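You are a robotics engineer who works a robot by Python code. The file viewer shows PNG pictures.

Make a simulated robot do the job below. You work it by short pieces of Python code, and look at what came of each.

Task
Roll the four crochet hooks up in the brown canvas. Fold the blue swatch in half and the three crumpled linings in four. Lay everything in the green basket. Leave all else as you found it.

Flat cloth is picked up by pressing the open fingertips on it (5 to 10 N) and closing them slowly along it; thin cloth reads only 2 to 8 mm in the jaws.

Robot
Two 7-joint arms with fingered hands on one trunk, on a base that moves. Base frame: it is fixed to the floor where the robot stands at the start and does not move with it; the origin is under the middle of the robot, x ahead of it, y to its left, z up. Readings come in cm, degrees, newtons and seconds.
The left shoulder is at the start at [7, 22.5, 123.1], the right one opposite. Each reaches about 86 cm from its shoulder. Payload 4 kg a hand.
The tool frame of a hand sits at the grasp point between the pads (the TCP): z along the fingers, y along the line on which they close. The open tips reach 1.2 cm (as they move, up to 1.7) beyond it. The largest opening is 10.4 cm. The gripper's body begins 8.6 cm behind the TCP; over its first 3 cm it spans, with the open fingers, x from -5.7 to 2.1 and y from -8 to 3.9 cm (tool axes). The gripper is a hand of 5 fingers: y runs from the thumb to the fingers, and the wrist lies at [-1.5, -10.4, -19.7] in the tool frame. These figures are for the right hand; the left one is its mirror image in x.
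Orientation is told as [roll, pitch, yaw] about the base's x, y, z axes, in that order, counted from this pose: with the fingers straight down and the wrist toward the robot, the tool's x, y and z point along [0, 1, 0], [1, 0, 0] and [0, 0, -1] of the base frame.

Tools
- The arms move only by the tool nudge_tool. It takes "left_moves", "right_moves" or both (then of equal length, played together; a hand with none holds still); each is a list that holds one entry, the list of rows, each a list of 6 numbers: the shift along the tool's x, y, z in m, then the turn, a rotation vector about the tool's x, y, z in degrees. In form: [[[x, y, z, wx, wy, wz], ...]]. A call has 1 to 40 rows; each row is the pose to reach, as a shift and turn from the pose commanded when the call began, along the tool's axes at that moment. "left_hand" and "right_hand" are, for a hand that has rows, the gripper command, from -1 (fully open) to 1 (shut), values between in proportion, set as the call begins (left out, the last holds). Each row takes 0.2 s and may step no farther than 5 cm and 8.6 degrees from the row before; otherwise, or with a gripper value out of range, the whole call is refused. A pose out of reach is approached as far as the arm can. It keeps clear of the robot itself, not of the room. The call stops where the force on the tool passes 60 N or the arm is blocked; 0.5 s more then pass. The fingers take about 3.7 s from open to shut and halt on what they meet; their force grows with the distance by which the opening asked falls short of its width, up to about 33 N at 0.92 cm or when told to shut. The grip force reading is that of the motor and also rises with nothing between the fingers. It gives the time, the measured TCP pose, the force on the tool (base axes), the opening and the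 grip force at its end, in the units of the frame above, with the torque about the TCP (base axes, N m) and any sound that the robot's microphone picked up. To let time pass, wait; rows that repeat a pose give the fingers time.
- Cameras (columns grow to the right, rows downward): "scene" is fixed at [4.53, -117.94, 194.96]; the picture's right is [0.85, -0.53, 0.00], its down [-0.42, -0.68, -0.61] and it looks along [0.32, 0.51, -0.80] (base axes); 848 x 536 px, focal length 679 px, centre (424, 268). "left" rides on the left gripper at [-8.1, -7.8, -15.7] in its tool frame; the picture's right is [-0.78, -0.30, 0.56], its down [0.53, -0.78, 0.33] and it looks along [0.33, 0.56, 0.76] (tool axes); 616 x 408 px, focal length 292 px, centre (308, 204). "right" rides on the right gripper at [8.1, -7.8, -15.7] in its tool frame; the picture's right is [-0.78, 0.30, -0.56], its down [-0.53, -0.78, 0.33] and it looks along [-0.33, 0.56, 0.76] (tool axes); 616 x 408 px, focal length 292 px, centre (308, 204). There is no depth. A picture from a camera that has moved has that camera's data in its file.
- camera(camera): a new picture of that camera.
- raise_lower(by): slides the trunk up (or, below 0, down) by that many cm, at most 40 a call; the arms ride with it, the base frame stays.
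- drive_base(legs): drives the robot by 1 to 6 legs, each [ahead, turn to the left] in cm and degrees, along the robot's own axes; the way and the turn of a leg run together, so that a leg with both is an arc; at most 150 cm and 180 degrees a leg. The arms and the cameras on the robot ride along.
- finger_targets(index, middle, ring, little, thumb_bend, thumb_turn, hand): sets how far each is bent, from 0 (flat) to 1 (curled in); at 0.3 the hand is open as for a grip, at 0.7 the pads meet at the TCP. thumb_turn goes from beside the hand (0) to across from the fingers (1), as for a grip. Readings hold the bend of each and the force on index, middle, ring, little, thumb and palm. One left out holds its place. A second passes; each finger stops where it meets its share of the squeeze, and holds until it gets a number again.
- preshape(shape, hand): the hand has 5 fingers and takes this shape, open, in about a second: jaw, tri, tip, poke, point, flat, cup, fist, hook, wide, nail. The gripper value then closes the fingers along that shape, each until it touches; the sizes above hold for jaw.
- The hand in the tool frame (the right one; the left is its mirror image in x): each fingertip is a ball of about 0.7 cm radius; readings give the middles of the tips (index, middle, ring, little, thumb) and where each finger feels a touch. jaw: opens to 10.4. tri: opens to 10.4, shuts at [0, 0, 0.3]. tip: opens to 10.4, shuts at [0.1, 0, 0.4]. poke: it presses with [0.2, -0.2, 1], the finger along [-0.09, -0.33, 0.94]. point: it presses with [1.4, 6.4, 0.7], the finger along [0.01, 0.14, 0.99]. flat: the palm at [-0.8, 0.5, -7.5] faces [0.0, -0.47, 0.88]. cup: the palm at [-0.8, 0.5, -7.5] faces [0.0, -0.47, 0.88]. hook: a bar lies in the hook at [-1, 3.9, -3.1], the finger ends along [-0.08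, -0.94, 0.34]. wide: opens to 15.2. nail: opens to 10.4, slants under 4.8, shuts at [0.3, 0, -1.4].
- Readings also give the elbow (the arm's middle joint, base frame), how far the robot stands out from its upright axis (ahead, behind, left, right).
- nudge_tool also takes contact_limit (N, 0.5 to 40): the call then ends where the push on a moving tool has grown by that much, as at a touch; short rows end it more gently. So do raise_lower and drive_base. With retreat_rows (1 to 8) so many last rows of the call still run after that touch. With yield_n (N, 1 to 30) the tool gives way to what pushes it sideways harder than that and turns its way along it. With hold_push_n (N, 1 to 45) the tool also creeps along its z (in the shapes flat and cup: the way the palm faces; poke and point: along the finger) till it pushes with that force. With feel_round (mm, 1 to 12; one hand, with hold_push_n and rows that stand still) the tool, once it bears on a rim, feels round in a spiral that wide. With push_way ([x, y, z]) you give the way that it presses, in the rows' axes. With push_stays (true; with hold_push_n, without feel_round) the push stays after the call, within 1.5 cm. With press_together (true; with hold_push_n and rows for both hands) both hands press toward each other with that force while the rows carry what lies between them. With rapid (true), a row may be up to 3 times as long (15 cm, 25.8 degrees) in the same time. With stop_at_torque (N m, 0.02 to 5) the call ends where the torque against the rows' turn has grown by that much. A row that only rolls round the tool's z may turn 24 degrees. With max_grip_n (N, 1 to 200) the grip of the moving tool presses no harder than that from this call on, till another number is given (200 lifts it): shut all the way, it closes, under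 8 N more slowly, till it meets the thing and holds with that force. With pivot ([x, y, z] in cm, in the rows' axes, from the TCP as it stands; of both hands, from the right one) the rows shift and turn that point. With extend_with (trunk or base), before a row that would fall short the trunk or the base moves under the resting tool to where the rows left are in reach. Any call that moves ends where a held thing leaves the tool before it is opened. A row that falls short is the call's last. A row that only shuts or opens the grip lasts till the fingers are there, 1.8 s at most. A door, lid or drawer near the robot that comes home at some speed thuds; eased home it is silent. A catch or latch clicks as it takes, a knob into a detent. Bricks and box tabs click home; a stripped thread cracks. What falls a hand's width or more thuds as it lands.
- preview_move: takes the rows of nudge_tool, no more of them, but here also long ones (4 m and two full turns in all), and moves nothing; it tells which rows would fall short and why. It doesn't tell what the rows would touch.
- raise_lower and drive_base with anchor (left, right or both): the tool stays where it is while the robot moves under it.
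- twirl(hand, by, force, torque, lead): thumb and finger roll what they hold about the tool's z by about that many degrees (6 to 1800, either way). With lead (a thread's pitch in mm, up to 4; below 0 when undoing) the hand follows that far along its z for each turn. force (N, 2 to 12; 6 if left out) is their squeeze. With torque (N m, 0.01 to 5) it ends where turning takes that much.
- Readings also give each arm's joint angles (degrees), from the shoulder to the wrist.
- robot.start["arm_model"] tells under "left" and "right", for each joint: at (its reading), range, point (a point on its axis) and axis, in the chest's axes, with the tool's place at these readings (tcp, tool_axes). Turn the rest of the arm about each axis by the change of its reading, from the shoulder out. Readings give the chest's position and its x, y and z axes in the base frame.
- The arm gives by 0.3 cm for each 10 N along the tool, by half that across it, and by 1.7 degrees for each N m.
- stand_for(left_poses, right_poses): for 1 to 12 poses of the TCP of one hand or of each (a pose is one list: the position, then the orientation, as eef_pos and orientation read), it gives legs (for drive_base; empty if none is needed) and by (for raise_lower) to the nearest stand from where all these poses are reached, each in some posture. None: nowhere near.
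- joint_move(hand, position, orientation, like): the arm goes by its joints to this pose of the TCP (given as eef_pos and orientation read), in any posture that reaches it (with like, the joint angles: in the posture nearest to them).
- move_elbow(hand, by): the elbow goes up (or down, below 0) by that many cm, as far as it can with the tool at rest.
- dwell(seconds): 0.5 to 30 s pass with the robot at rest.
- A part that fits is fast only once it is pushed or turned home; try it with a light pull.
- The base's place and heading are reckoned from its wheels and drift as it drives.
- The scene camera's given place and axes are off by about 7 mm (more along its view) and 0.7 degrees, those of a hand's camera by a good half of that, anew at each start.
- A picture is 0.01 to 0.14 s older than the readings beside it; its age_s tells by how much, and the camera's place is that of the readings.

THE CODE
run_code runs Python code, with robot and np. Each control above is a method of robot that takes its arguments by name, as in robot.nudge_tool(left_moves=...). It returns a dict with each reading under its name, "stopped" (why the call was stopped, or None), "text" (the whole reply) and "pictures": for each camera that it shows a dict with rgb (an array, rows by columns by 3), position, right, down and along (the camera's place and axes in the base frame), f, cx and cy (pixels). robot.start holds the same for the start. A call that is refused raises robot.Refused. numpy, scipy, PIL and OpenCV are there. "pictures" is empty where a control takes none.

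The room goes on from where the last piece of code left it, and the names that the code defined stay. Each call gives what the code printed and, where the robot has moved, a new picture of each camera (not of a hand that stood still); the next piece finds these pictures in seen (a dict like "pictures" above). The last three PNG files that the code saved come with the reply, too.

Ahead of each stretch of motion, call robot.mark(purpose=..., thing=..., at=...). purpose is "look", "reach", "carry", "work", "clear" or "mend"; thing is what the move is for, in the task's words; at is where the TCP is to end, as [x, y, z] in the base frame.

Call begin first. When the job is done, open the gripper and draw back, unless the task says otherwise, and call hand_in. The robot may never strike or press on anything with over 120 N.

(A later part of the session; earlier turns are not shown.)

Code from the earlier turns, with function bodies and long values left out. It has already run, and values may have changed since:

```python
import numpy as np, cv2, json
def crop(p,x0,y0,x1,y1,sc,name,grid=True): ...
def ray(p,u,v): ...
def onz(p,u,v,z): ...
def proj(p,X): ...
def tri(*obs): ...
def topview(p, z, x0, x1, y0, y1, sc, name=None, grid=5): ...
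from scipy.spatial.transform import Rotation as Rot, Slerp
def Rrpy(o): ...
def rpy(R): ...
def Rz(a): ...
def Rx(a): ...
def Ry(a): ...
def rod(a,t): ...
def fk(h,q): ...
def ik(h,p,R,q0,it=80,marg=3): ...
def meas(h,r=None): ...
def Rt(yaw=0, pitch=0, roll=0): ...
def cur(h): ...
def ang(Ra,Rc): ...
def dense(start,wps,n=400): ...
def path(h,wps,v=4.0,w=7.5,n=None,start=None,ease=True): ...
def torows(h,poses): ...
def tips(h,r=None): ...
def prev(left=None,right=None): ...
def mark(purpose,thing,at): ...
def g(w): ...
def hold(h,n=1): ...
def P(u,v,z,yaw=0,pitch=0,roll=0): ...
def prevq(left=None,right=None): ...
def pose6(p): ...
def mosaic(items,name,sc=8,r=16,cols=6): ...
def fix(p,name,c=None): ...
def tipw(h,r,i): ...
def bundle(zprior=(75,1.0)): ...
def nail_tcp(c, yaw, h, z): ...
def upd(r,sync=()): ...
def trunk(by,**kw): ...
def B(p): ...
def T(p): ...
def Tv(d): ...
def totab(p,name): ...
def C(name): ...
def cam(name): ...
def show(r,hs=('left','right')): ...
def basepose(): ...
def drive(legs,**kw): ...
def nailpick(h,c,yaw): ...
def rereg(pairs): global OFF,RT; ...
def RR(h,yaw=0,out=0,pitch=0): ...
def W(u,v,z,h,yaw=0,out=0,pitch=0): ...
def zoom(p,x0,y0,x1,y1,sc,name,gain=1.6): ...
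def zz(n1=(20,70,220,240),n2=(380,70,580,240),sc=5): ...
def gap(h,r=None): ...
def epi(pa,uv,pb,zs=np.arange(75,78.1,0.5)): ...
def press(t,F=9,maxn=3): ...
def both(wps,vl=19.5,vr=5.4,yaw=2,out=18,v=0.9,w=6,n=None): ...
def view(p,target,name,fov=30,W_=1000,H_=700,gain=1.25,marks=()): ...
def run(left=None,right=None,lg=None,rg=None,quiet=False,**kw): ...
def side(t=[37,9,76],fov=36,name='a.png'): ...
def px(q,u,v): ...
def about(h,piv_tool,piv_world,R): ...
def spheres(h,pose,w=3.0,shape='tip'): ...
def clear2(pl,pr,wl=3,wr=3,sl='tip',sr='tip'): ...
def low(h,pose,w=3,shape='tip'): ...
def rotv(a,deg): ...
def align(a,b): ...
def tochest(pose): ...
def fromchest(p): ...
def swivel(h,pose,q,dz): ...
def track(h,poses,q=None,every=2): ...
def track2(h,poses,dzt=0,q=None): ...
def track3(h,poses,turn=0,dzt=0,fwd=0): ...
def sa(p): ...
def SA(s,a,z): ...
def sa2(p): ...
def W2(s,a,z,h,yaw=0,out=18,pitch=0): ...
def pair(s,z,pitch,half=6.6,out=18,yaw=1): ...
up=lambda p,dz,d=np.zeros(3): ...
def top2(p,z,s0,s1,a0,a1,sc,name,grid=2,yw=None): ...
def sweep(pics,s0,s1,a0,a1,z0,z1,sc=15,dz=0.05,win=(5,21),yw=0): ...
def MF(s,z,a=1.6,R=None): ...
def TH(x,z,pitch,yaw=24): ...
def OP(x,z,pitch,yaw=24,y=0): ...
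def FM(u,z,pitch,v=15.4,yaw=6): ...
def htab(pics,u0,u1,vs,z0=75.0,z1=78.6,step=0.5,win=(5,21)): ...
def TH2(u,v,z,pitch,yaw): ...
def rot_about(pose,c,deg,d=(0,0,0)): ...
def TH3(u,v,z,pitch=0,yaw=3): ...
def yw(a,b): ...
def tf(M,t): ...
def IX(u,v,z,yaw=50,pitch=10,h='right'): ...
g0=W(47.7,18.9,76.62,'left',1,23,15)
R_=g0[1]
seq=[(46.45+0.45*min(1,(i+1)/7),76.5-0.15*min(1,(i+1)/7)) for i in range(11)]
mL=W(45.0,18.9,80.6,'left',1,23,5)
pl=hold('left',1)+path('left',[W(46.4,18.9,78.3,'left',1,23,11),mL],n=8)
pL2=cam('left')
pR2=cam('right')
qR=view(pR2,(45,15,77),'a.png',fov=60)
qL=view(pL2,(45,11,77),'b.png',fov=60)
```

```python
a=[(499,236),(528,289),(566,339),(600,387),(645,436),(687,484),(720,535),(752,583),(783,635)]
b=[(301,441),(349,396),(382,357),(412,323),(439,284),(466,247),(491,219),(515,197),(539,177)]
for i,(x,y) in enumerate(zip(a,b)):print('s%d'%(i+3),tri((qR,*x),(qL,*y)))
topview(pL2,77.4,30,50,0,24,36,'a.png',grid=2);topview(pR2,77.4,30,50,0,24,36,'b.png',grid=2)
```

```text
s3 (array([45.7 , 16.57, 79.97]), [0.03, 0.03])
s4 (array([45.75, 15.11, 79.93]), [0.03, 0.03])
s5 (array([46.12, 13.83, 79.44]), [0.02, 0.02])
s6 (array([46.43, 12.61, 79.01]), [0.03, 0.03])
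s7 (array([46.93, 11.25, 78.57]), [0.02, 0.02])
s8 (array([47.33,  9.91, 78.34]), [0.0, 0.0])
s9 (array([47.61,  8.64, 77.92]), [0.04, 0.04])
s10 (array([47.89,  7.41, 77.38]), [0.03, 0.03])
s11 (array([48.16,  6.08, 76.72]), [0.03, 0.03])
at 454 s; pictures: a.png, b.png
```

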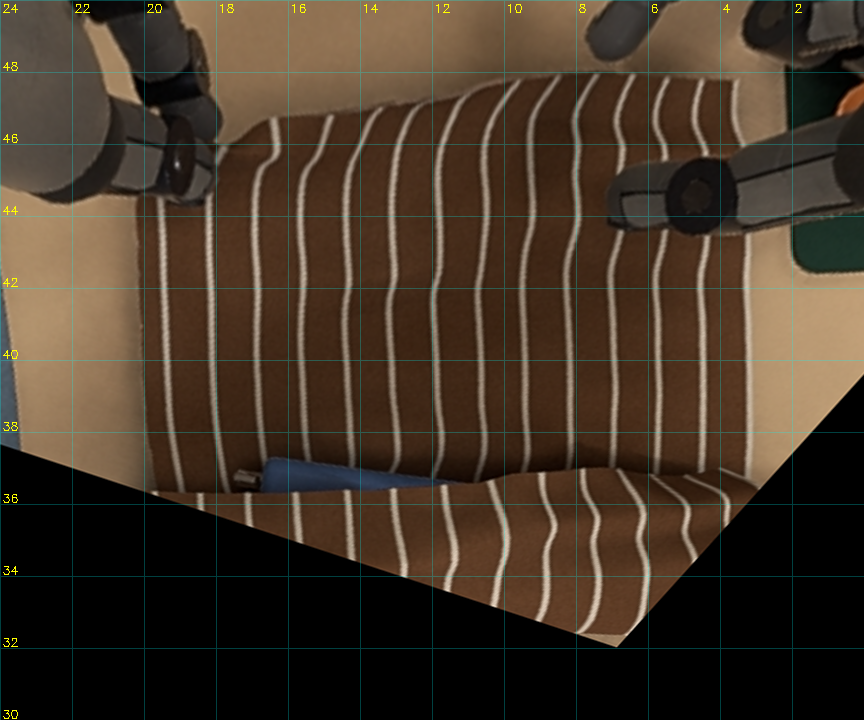

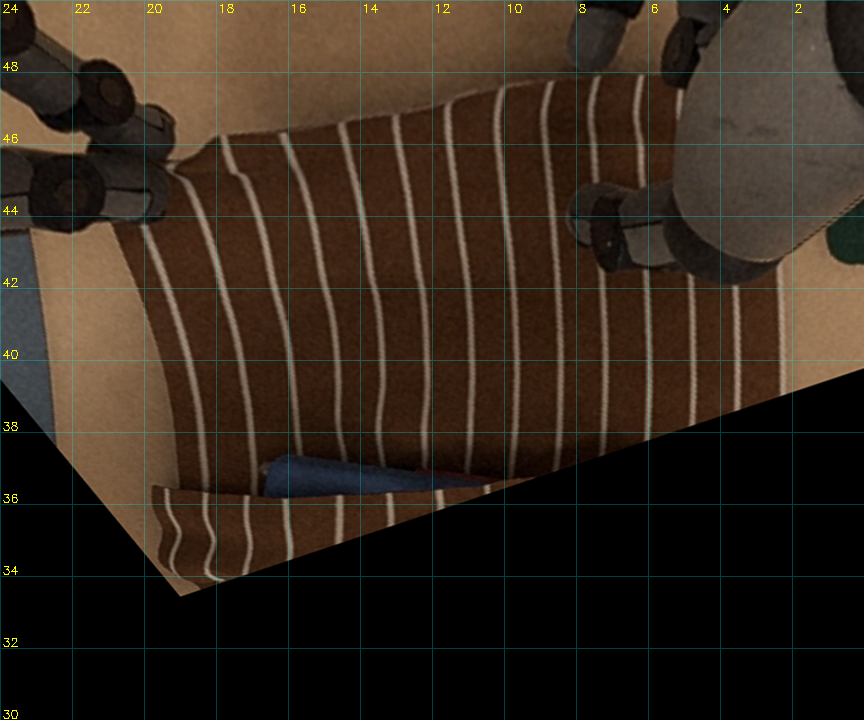

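```python
g0=W(47.5,7.1,76.95,'right',1,23,15); g1=W(47.25,7.1,76.85,'right',1,23,15)
mark('reach','brown canvas: far edge',g1[0])
pr=path('right',[W(47.5,7.2,78.9,'right',1,23,14),g0],n=7)
print(min(clear2(cur('left'),a,0,3)[0] for a in pr))
r=run(right=pr,rg=g(2.6),quiet=True)
r=run(right=path('right',[g1],n=4)+[g1]*8,rg=1,max_grip_n=7.9)
print(gap('left'),gap('right'))
pL2=cam('left');pR2=cam('right')
qL=view(pL2,(45,11,77),'b.png',fov=60)
```

```text
3.6
t 460.2 stopped: None chest z 120.98
  right uvz [47.34  7.16 76.91] rpy [23.5 15.   1.2] F [ 0.8 -2.5 -1.1] w 0.0 gf 8.4 ff [0.0, 0.0, 0.1, 0.1, 0.0, 0.1]
    idx [47.66  7.48 76.51] thb [46.3   7.27 76.78] mid [48.5  4.  81.9] q [51, 32, -78, 87, 47, -51, 71] elb [ 24. -27. 103.]
  | stops so far: 1
1.19 1.39
at 461 s; pictures: scene, right, b.png
```

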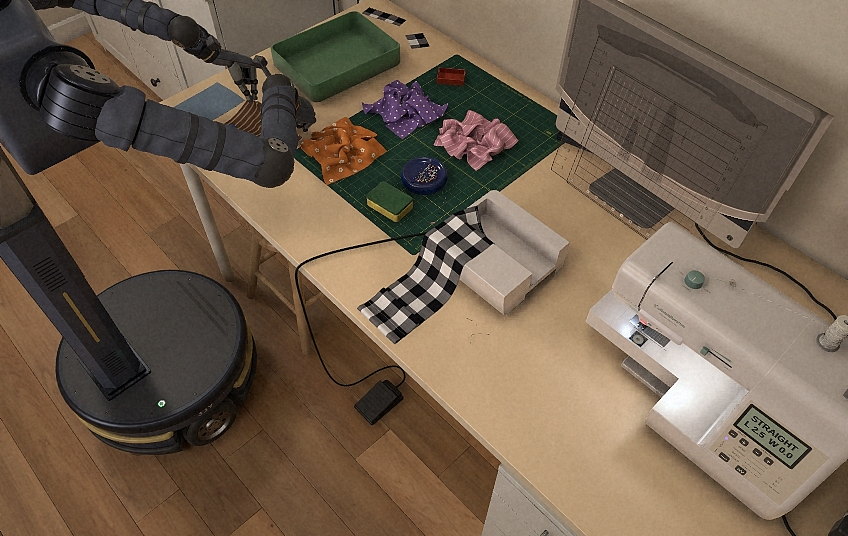

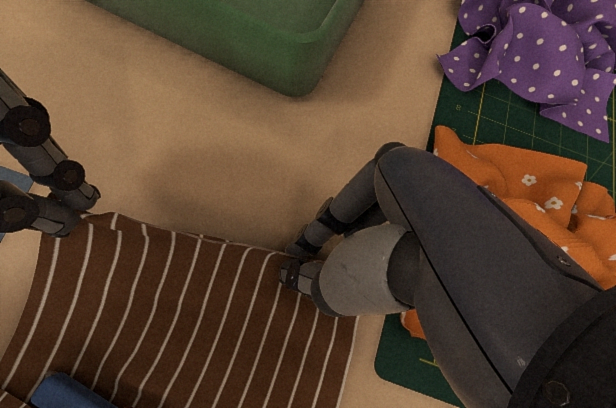

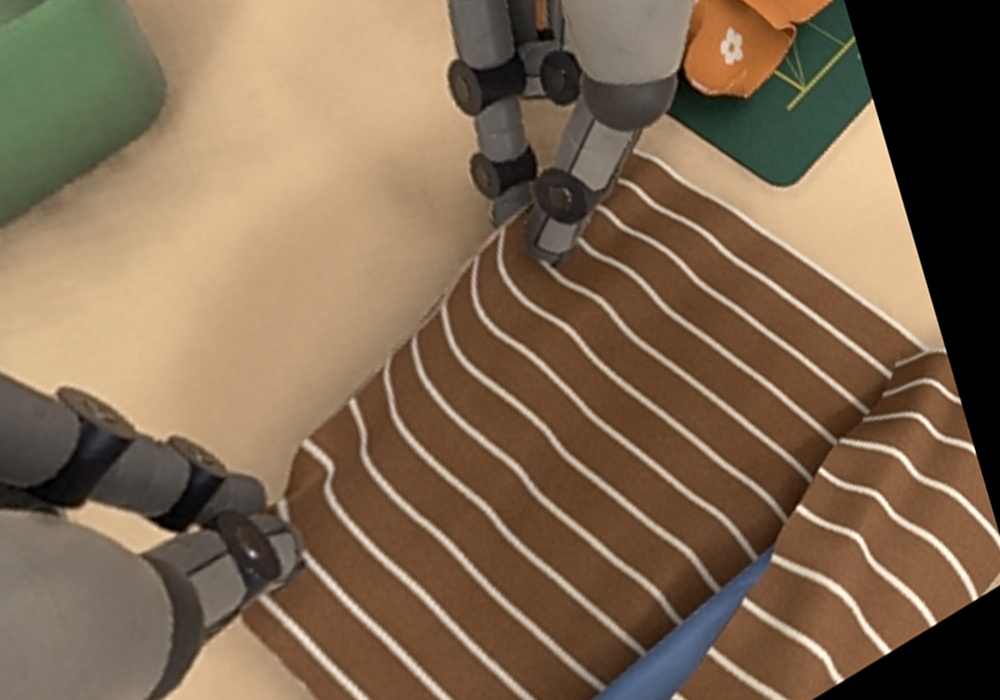

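```python
lw=[W(u,18.9,z,'left',1,23,p) for u,z,p in [(43.6,82.2,1),(40.5,84.5,-6),(36.7,85.1,-13),(33.3,83.8,-18),(30.7,81.5,-22),(29.1,78.9,-24)]]
rw=[W(u,7.1,z,'right',1,23,p) for u,z,p in [(46.3,79.6,9),(44.0,82.4,1),(40.5,84.8,-6),(36.5,85.4,-13),(32.9,84.1,-18),(30.2,81.7,-22),(28.5,78.9,-24)]]
a1=path('left',lw[:1],n=6);b1=path('right',rw[:2],n=6)
a2_=path('left',lw[1:],n=20,start=lw[0]);b2=path('right',rw[2:],n=20,start=rw[1])
# one flowing path
def resamp(h,wps,ts,n):
    P_=np.array([w[0] for w in wps]);S=Slerp(ts,Rot.from_matrix(np.array([w[1] for w in wps])))
    from scipy.interpolate import PchipInterpolator
    f=PchipInterpolator(ts,P_);x=np.linspace(0,1,n+1)[1:];x=0.5*x+0.5*(x*x*(3-2*x));t=ts[0]+x*(ts[-1]-ts[0])
    return [(f(k),S(min(k,ts[-1])).as_matrix()) for k in t]
from scipy.spatial.transform import Rotation as Rot
pl=resamp('left',[cur('left')]+lw,[0,5,9,13,16.6,20,23],22);pr=resamp('right',[cur('right')]+rw,[0,2.3,5.3,9,13,16.6,20,23],22)
print([clear2(a,b,0,0)[0] for a,b in zip(pl,pr)][::3]);track('left',pl,every=7);track('right',pr,every=7)
prevq(left=pl,right=pr)
```

```text
[5.0, 3.9, 3.4, 3.4, 3.4, 3.4, 3.4, 3.4]
0 [ 53  41 -83 102  34 -48  80] err 0.0 elb(chest) [ 28.  43. -15.] wr [ 44.  16. -22.]
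7 [ 49  46 -80 116  19 -52  88] err 0.0 elb(chest) [ 26.  45. -16.] wr [ 38.  17. -20.]
14 [ 31  51 -82 130 -19 -58 101] err 0.0 elb(chest) [ 19.  47. -19.] wr [ 26.  17. -24.]
21 [ 19  50 -85 124 -44 -56 111] err 0.0 elb(chest) [ 15.  46. -22.] wr [ 20.  17. -30.]
0 [ 51  32 -78  90  44 -52  73] err 0.0 elb(chest) [ 30. -39. -18.] wr [ 48. -14. -24.]
7 [ 45  41 -76 116  16 -60  90] err 0.0 elb(chest) [ 26. -43. -18.] wr [ 37. -14. -20.]
14 [ 29  44 -82 130 -21 -67 100] err 0.0 elb(chest) [ 19. -44. -22.] wr [ 24. -13. -23.]
21 [ 18  43 -87 124 -45 -65 109] err 0.0 elb(chest) [ 15. -43. -24.] wr [ 19. -13. -30.]
every row is in reach
at 463 s; pictures: scene
```

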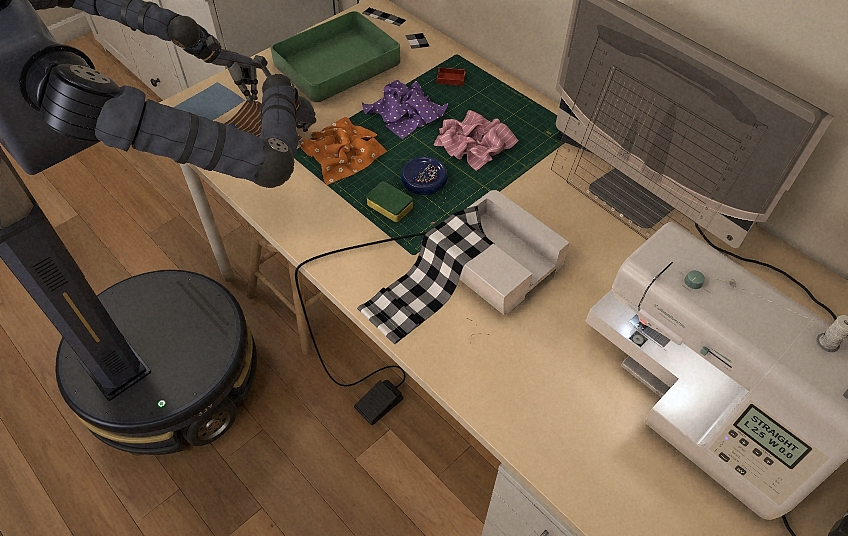

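```python
mark('work','brown canvas: far flap over the hooks',pr[-1][0])
r=run(left=pl,right=pr,lg=1,rg=1,max_grip_n=12)
print(gap('left'),gap('right'))
pL2=cam('left');pR2=cam('right')
qL=view(pL2,(33,12,77),'a.png',fov=60);qR=view(pR2,(33,12,77),'b.png',fov=60)
```

```text
t 468.7 stopped: None chest z 120.97
  left uvz [29.01 18.87 78.88] rpy [-22.2 -24.5  -1.1] F [1.1 1.1 1.6] w 0.0 gf 12.1 ff [0.0, 0.1, 0.0, 0.0, 0.1, 0.0]
    idx [29.69 18.45 78.71] thb [28.61 18.78 78.32] mid [26.7 21.9 83.5] q [19, 50, -85, 124, -45, -56, 112] elb [ 6. 57. 99.]
  right uvz [28.52  7.17 78.97] rpy [ 22.6 -24.    1. ] F [ 1.3  0.2 -2.7] w 0.0 gf 12.1 ff [0.1, 0.0, 0.0, 0.1, 0.0, 0.0]
    idx [28.91  7.61 78.86] thb [27.9   7.23 78.34] mid [26.3  4.1 83.6] q [19, 43, -88, 124, -45, -65, 110] elb [ 10. -33.  97.]
  | stops so far: 1
1.19 1.2
at 469 s; pictures: scene, right, left, a.png, b.png
```

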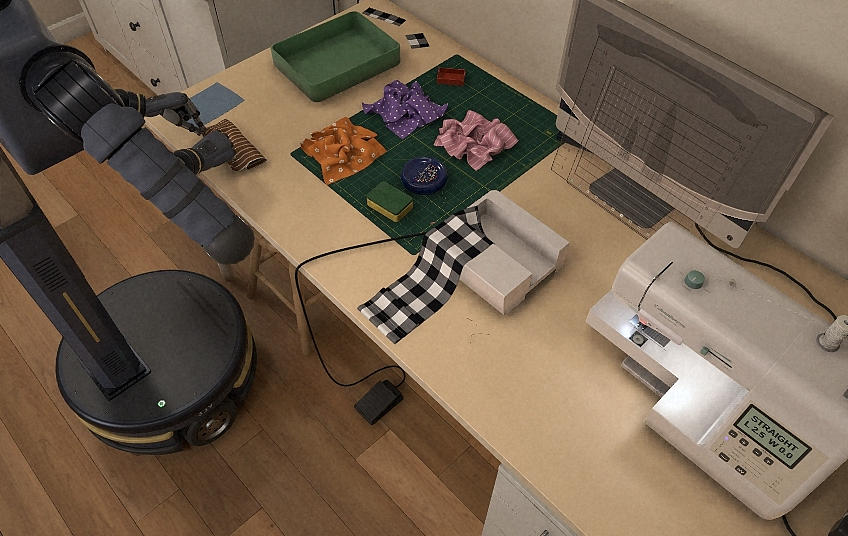

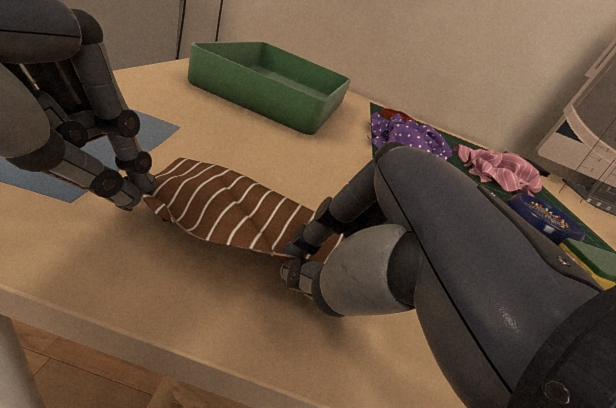

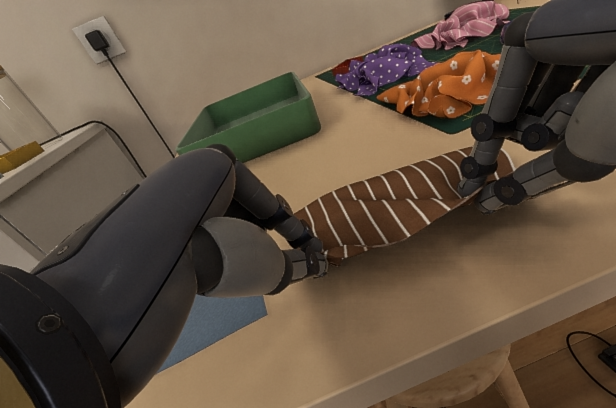

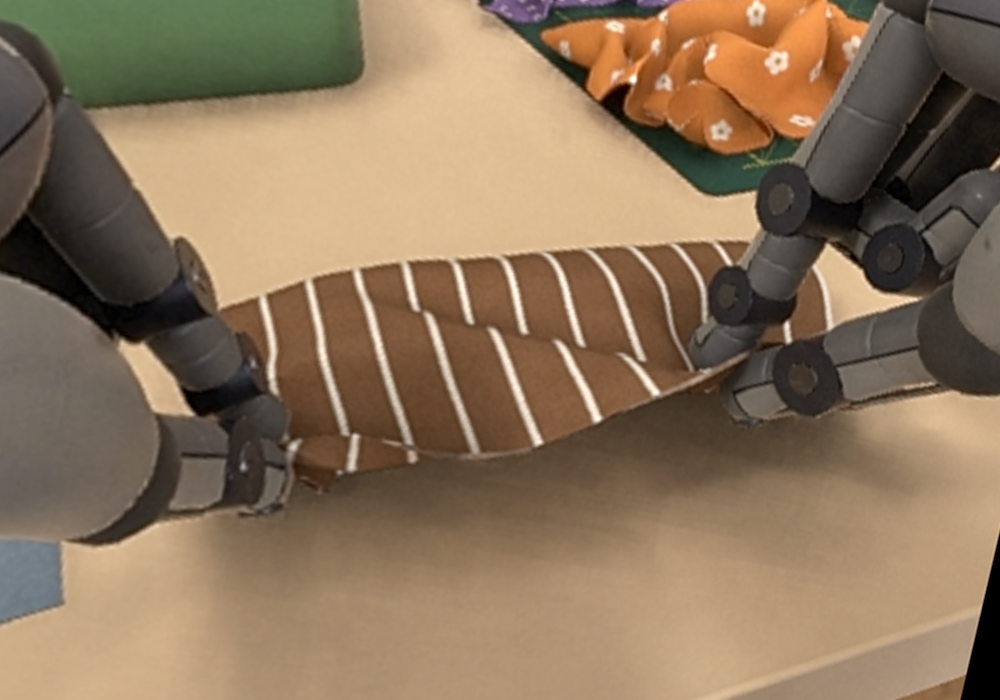

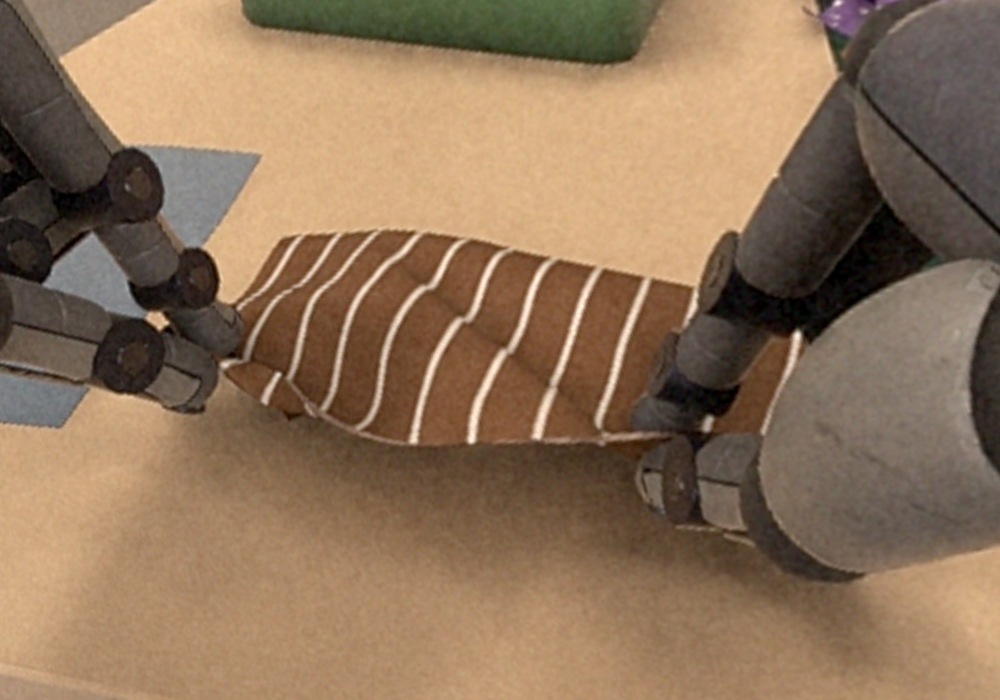

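```python
pS=cam('scene');zoom(pS,180,95,290,185,9,'a.png')
htab([pL2,pR2],28,38,[9,10.5,12,13.5,15,16.5],z1=80)
topview(pL2,77.8,24,42,0,24,36,'b.png',grid=2);topview(pR2,77.8,24,42,0,24,36,'c.png',grid=2)
print(pL2['position'],pR2['position'])
```

```text
u        9.0   10.5   12.0   13.5   15.0   16.5
 38.0  76.25  76.35  76.35  76.30  76.25  76.30
 37.5  76.30  76.35  76.25  76.20  76.30  76.45
 37.0  76.30  76.25  76.15  76.15  76.30  76.60
 36.5  76.25  76.10  75.90      -  76.35  76.70
 36.0  76.10  75.85      -  76.45  78.25  76.75
 35.5  75.95  75.65      -  76.45  78.25  78.15
 35.0  75.80  78.45  78.50  76.50  76.85  76.85
 34.5  78.30  78.50  78.50  78.30  76.90  76.80
 34.0  78.40  78.50  76.65  76.90  76.95  76.70
 33.5  78.40  78.40  78.15  76.95  76.90  76.60
 33.0  78.40  78.15  77.95  76.95  76.80  76.35
 32.5  78.30  77.95  76.95  76.95  78.85  78.50
 32.0  78.15  77.00  76.95  76.85  78.85  78.45
 31.5  77.95  77.00  76.95  76.75  76.05  78.35
 31.0  79.95  77.00  76.90  79.00  75.85  78.05
 30.5  77.45  77.00  76.80  76.45      -  77.80
 30.0      -  79.60  79.10      -  78.05      -
 29.5      -  79.60  79.10      -  77.80  75.35
 29.0      -  79.05  79.10      -      -  79.55
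 28.5  78.35  79.15      -      -      -  76.85
 28.0  78.80  79.15      -  78.00      -  75.00
[14.77986146 17.58283862 91.35213546] [15.17166779  7.87070268 91.40355038]
at 469 s; pictures: a.png, b.png, c.png
```

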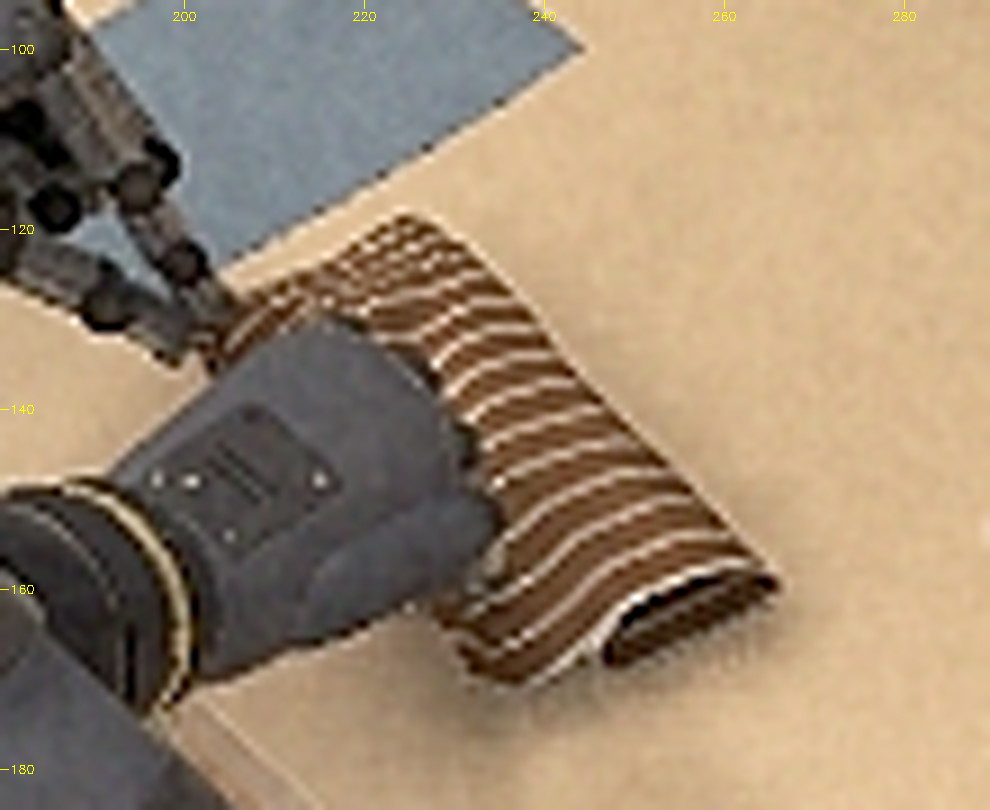

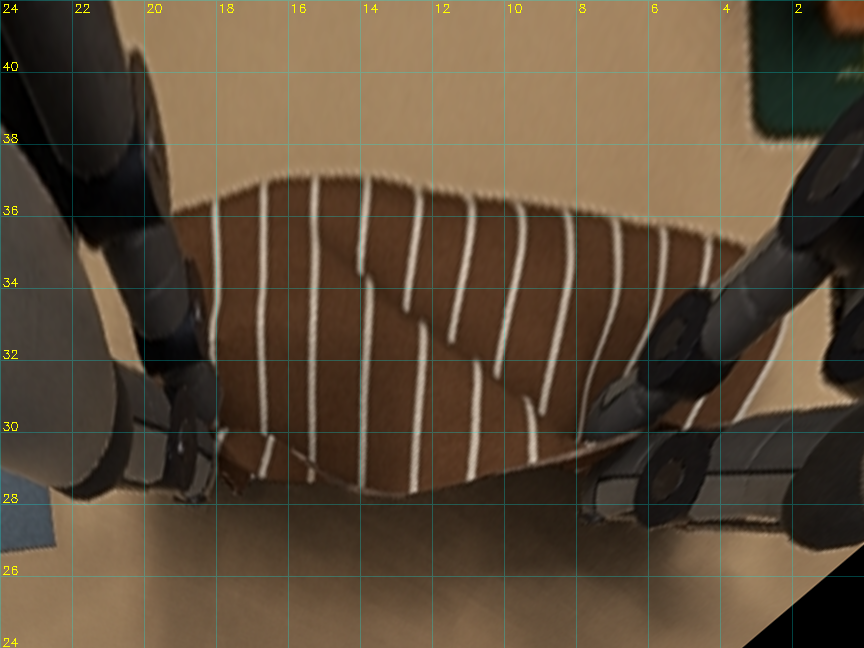

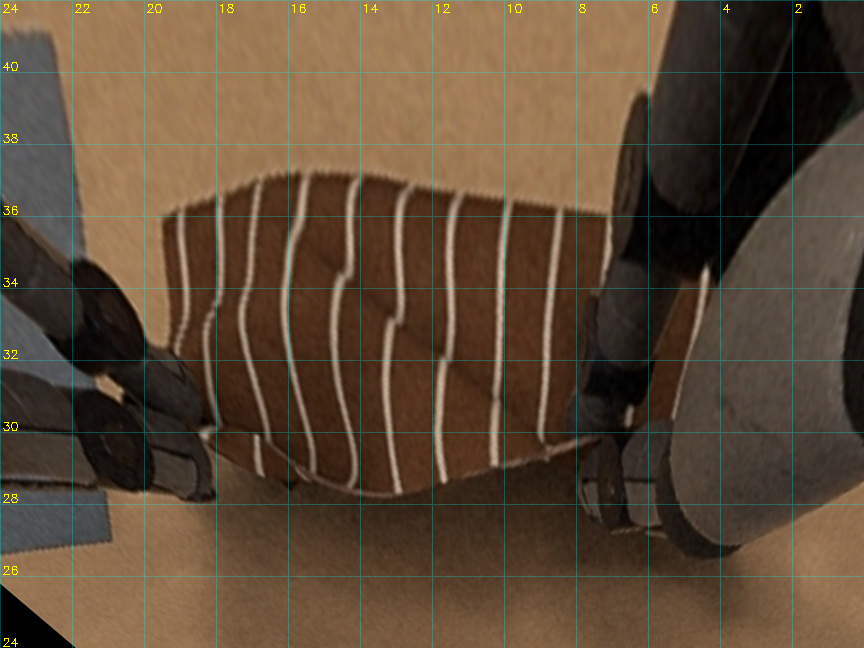

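```python
lw=[W(28.2,19.3,79.6,'left',1,23,-20),W(28.2,21,82.5,'left',3,20,-14),W(30,27,83.5,'left',12,12,-10)]
rw=[W(27.7,6.8,79.7,'right',1,23,-20),W(27.8,6.3,82.5,'right',1,18,-12),W(30,7.5,84.5,'right',0,8,0)]
mark('clear','brown canvas roll',rw[-1][0])
pl=hold('left',4)+path('left',lw,n=12);pr=hold('right',4)+path('right',rw,n=12)
print([clear2(a,b,3,3)[0] for a,b in zip(pl,pr)][::3])
r=run(left=pl,right=pr,lg=g(3.2),rg=g(3.2))
pL2=cam('left');pR2=cam('right')
qL=view(pL2,(33,12,77),'a.png',fov=50);qR=view(pR2,(33,12,77),'b.png',fov=60)
pS=cam('scene');zoom(pS,180,95,290,185,9,'c.png')
```

```text
[3.4, 3.4, 4.0, 4.0, 4.7, 5.3]
t 473.2 stopped: None chest z 121.05
  left uvz [29.99 26.91 83.58] rpy [ -9.6 -10.2 -12.1] F [0.5 0.3 1.7] w 3.37 gf 0.1 ff [0.0, 0.0, 0.0, 0.0, 0.0, 0.0]
    idx [32.29 26.43 83.63] thb [27.76 27.26 82.82] mid [29.1 28.7 88. ] q [37, 66, -85, 136, -3, -53, 85] elb [  8.  63. 109.]
  right uvz [29.98  7.53 84.58] rpy [7.8 0.2 0. ] F [-0.2 -0.5 -0.4] w 3.28 gf 0.1 ff [0.1, 0.0, 0.0, 0.0, 0.1, 0.1]
    idx [32.24  7.61 84.18] thb [27.56  7.58 84.36] mid [29.6  6.2 89. ] q [35, 32, -77, 132, 6, -95, 86] elb [ 18. -27.  98.]
  | stops so far: 1
at 473 s; pictures: scene, right, left, a.png, b.png, c.png
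```

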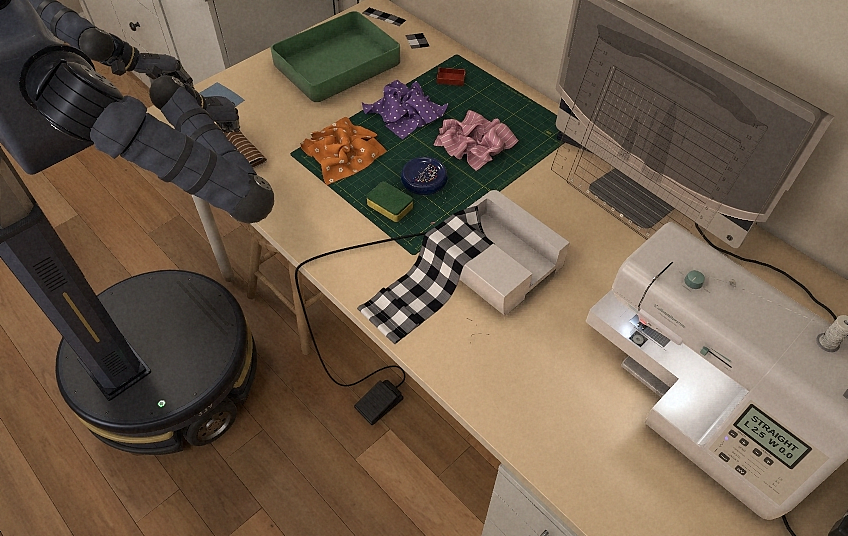

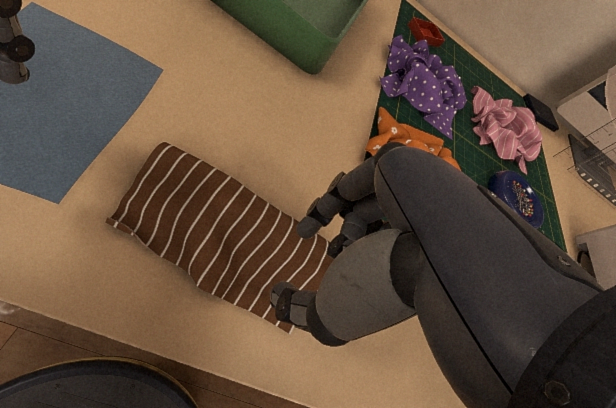

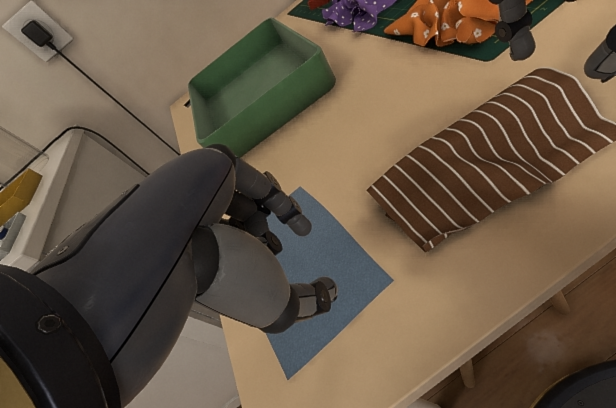

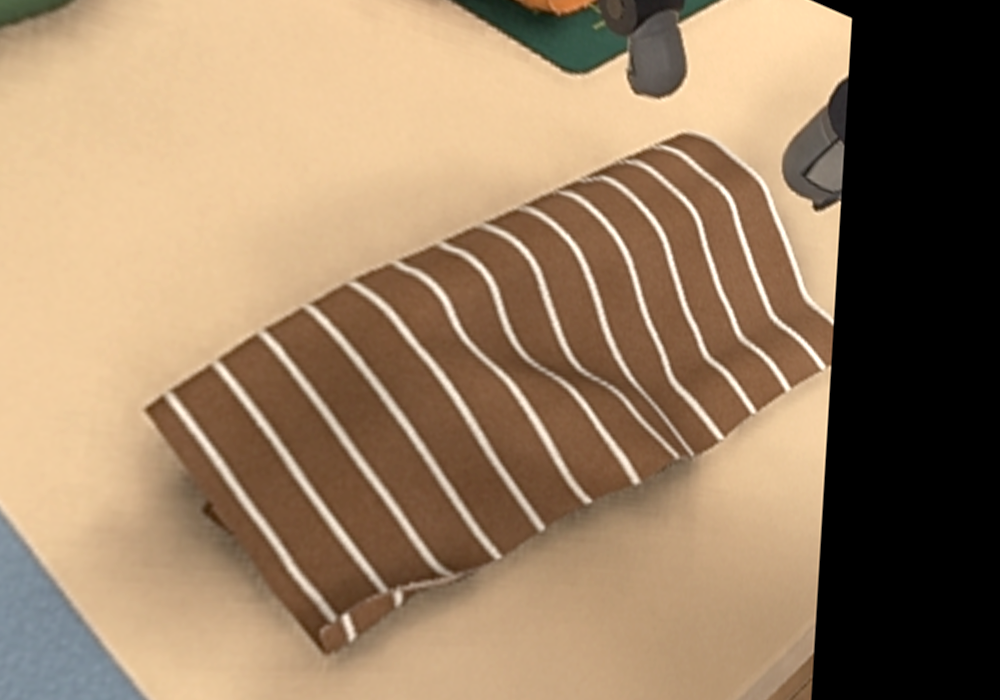

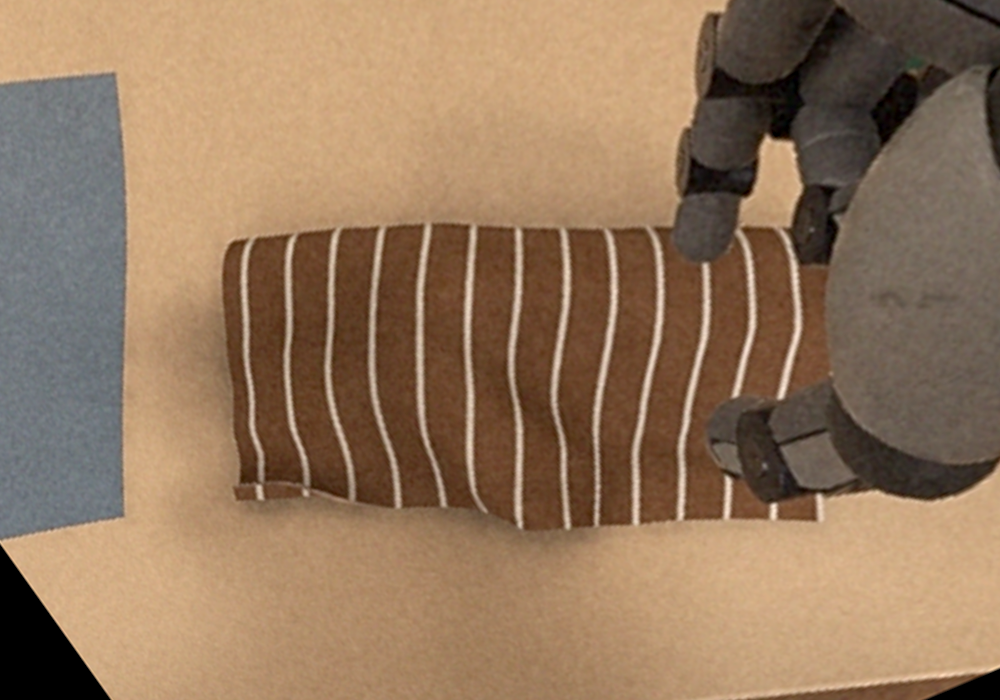

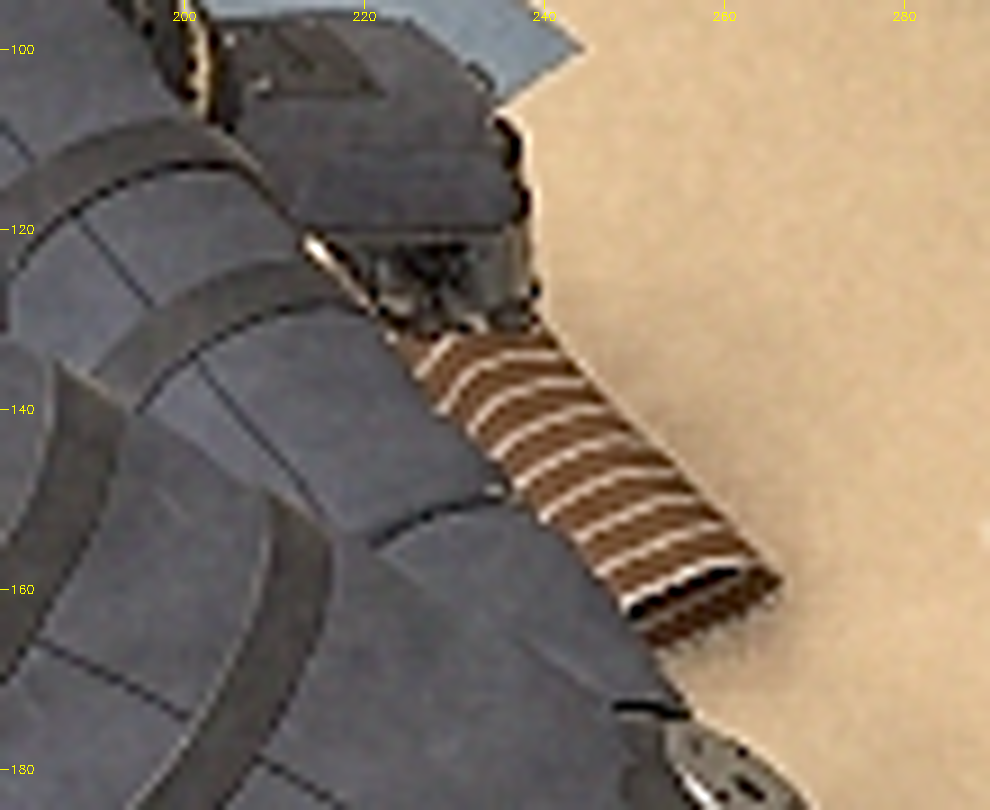

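```python
htab([pL2,pR2],27,37.5,[6,7.5,9,10.5,12,13.5,15,16.5,18],z1=79.2)
topview(pR2,77.0,24,42,0,24,36,'a.png',grid=2)
zoom(pS,255,0,415,110,6,'b.png')
topview(pS,81,50,100,0,44,18,'c.png',grid=5)
```

```text
u        6.0    7.5    9.0   10.5   12.0   13.5   15.0   16.5   18.0
 37.5  75.60  75.65  75.60  75.50  75.35  75.10  75.05  77.30  77.15
 37.0  75.50  75.60  75.60  75.50  75.40  77.70  75.10  77.60  77.35
 36.5  75.40  75.50  75.45  75.30  75.30  75.35  75.20  77.75  77.55
 36.0  75.25  75.15  75.00  75.00  78.05  75.35  75.20  77.80  77.55
 35.5      -  78.00  78.10  78.25  78.30  75.35  75.15  77.80  77.45
 35.0      -  78.05  78.20  78.35  78.45  75.40  75.05  77.75  77.35
 34.5  77.95  78.05  78.20  78.35  78.45  78.50  75.00  77.65  77.20
 34.0  77.90  78.00  78.15  78.25  78.30  75.20  78.20  77.60  77.15
 33.5  77.80  77.85  77.95  77.80  75.35  75.00  78.20  77.55  77.10
 33.0  77.60  77.65  77.65  77.40  75.35      -  78.15  77.50  77.00
 32.5  77.05  77.10  77.10  76.90  75.05      -  78.00  77.40  76.85
 32.0  76.65  76.65  76.60  76.65      -  77.85  77.85  77.20  76.65
 31.5  76.15  76.25  76.25  75.05      -  77.80      -  76.85  76.40
 31.0  75.85  75.95  76.05      -  77.35  77.65      -  76.30  75.95
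 30.5      -  75.55  75.90  76.65  77.30  77.45      -  75.60  75.40
 30.0      -  75.40  78.85      -  77.25  77.25  75.45  75.30      -
 29.5      -  78.55  78.60  76.60  77.05      -  75.20  78.25  77.95
 29.0  75.40  75.40  78.15      -  76.95      -  78.25  77.95  75.00
 28.5  75.25  75.25  78.00      -  76.80  75.00  77.95  75.05      -
 28.0  77.85  78.00  78.05      -  76.50      -  75.15      -      -
 27.5  75.45  75.60  75.00  75.10  75.85      -      -      -      -
 27.0      -      -  75.20  76.80      -      -      -      -      -
at 473 s; pictures: a.png, b.png, c.png
```

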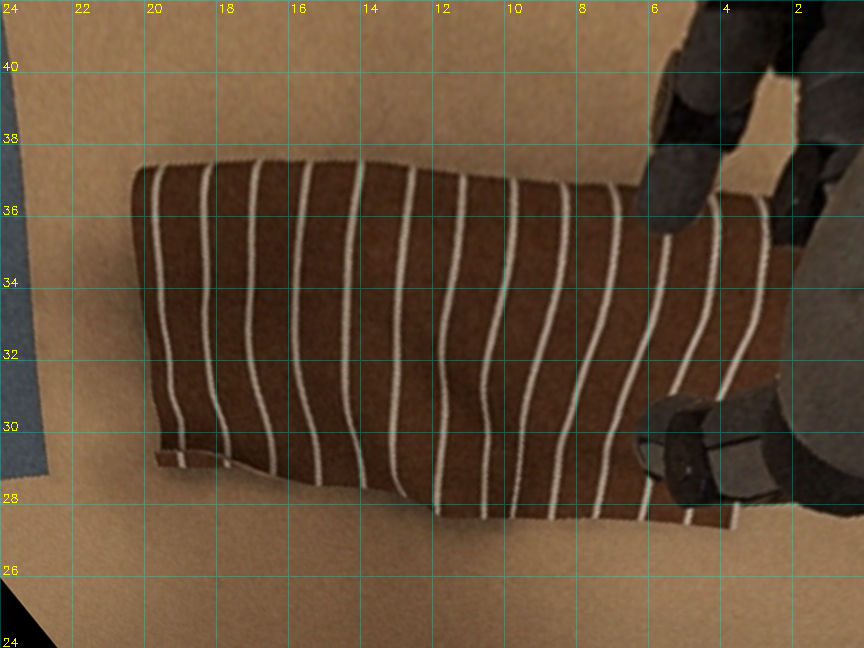

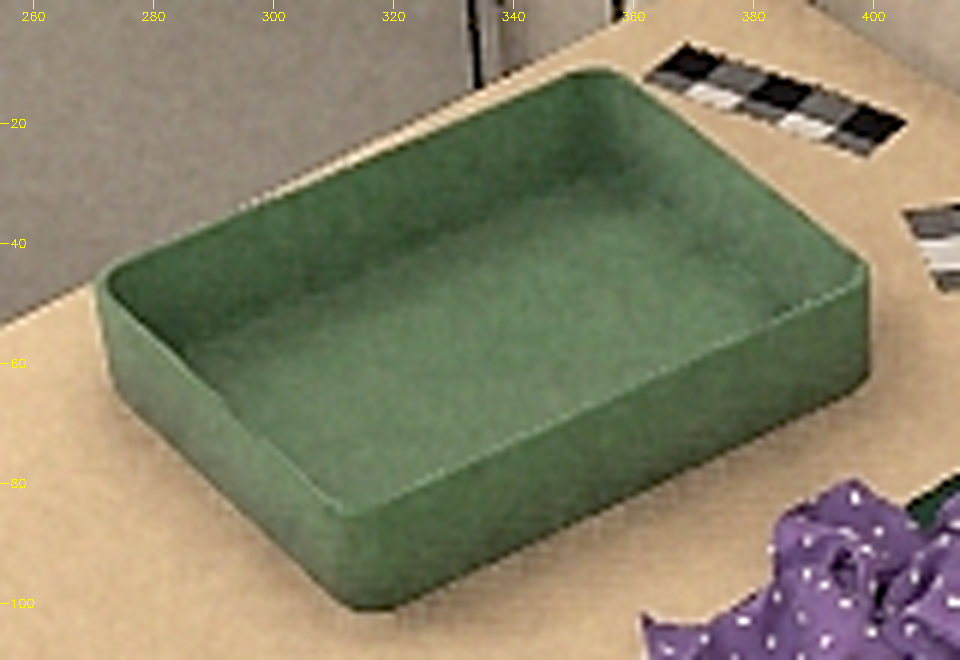

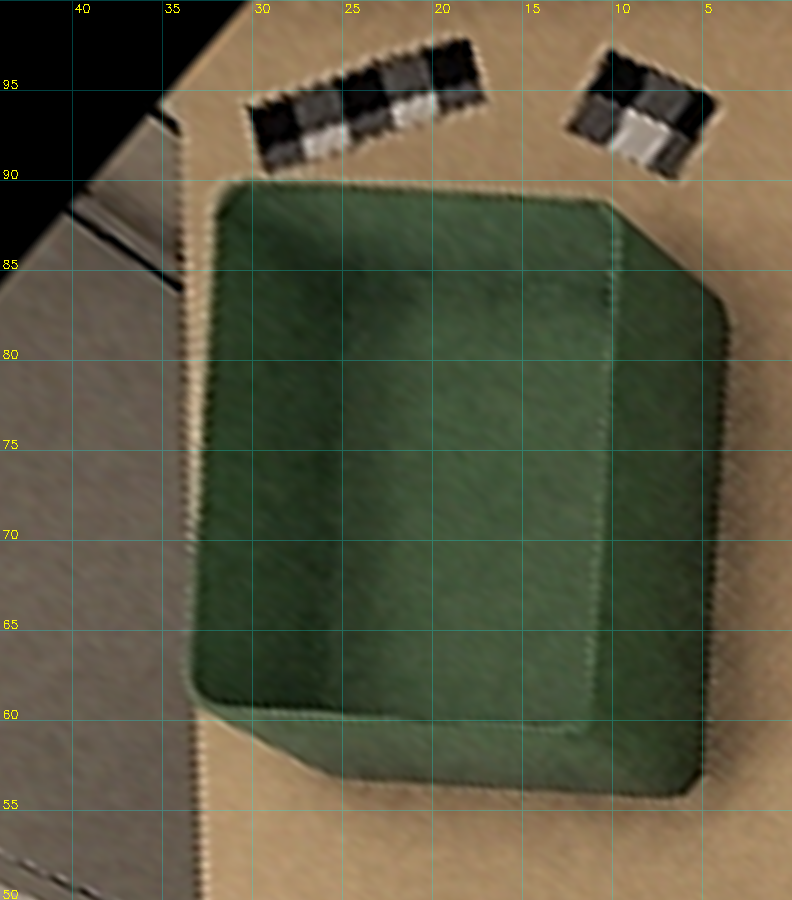

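```python
zoom(pL2,170,5,350,165,5,'a.png')
topview(pL2,81,50,100,0,44,18,'b.png',grid=5)
topview(pS,74.95,50,100,0,44,18,'c.png',grid=5)
print(pS['position'],pL2['position'])
print(robot.start['arm_model']['right'].keys() if isinstance(robot.start['arm_model']['right'],dict) else robot.start['arm_model']['right'])
print(basepose())
```

```text
[ -17.85539862 -116.51874501  194.9012095 ] [18.5475574  23.97693784 98.42291178]
dict_keys(['at', 'range', 'point', 'axis', 'slides', 'tcp', 'tool_axes'])
(array([-7.45, 10.32]), np.float64(1.61))
at 473 s; pictures: a.png, b.png, c.png
```

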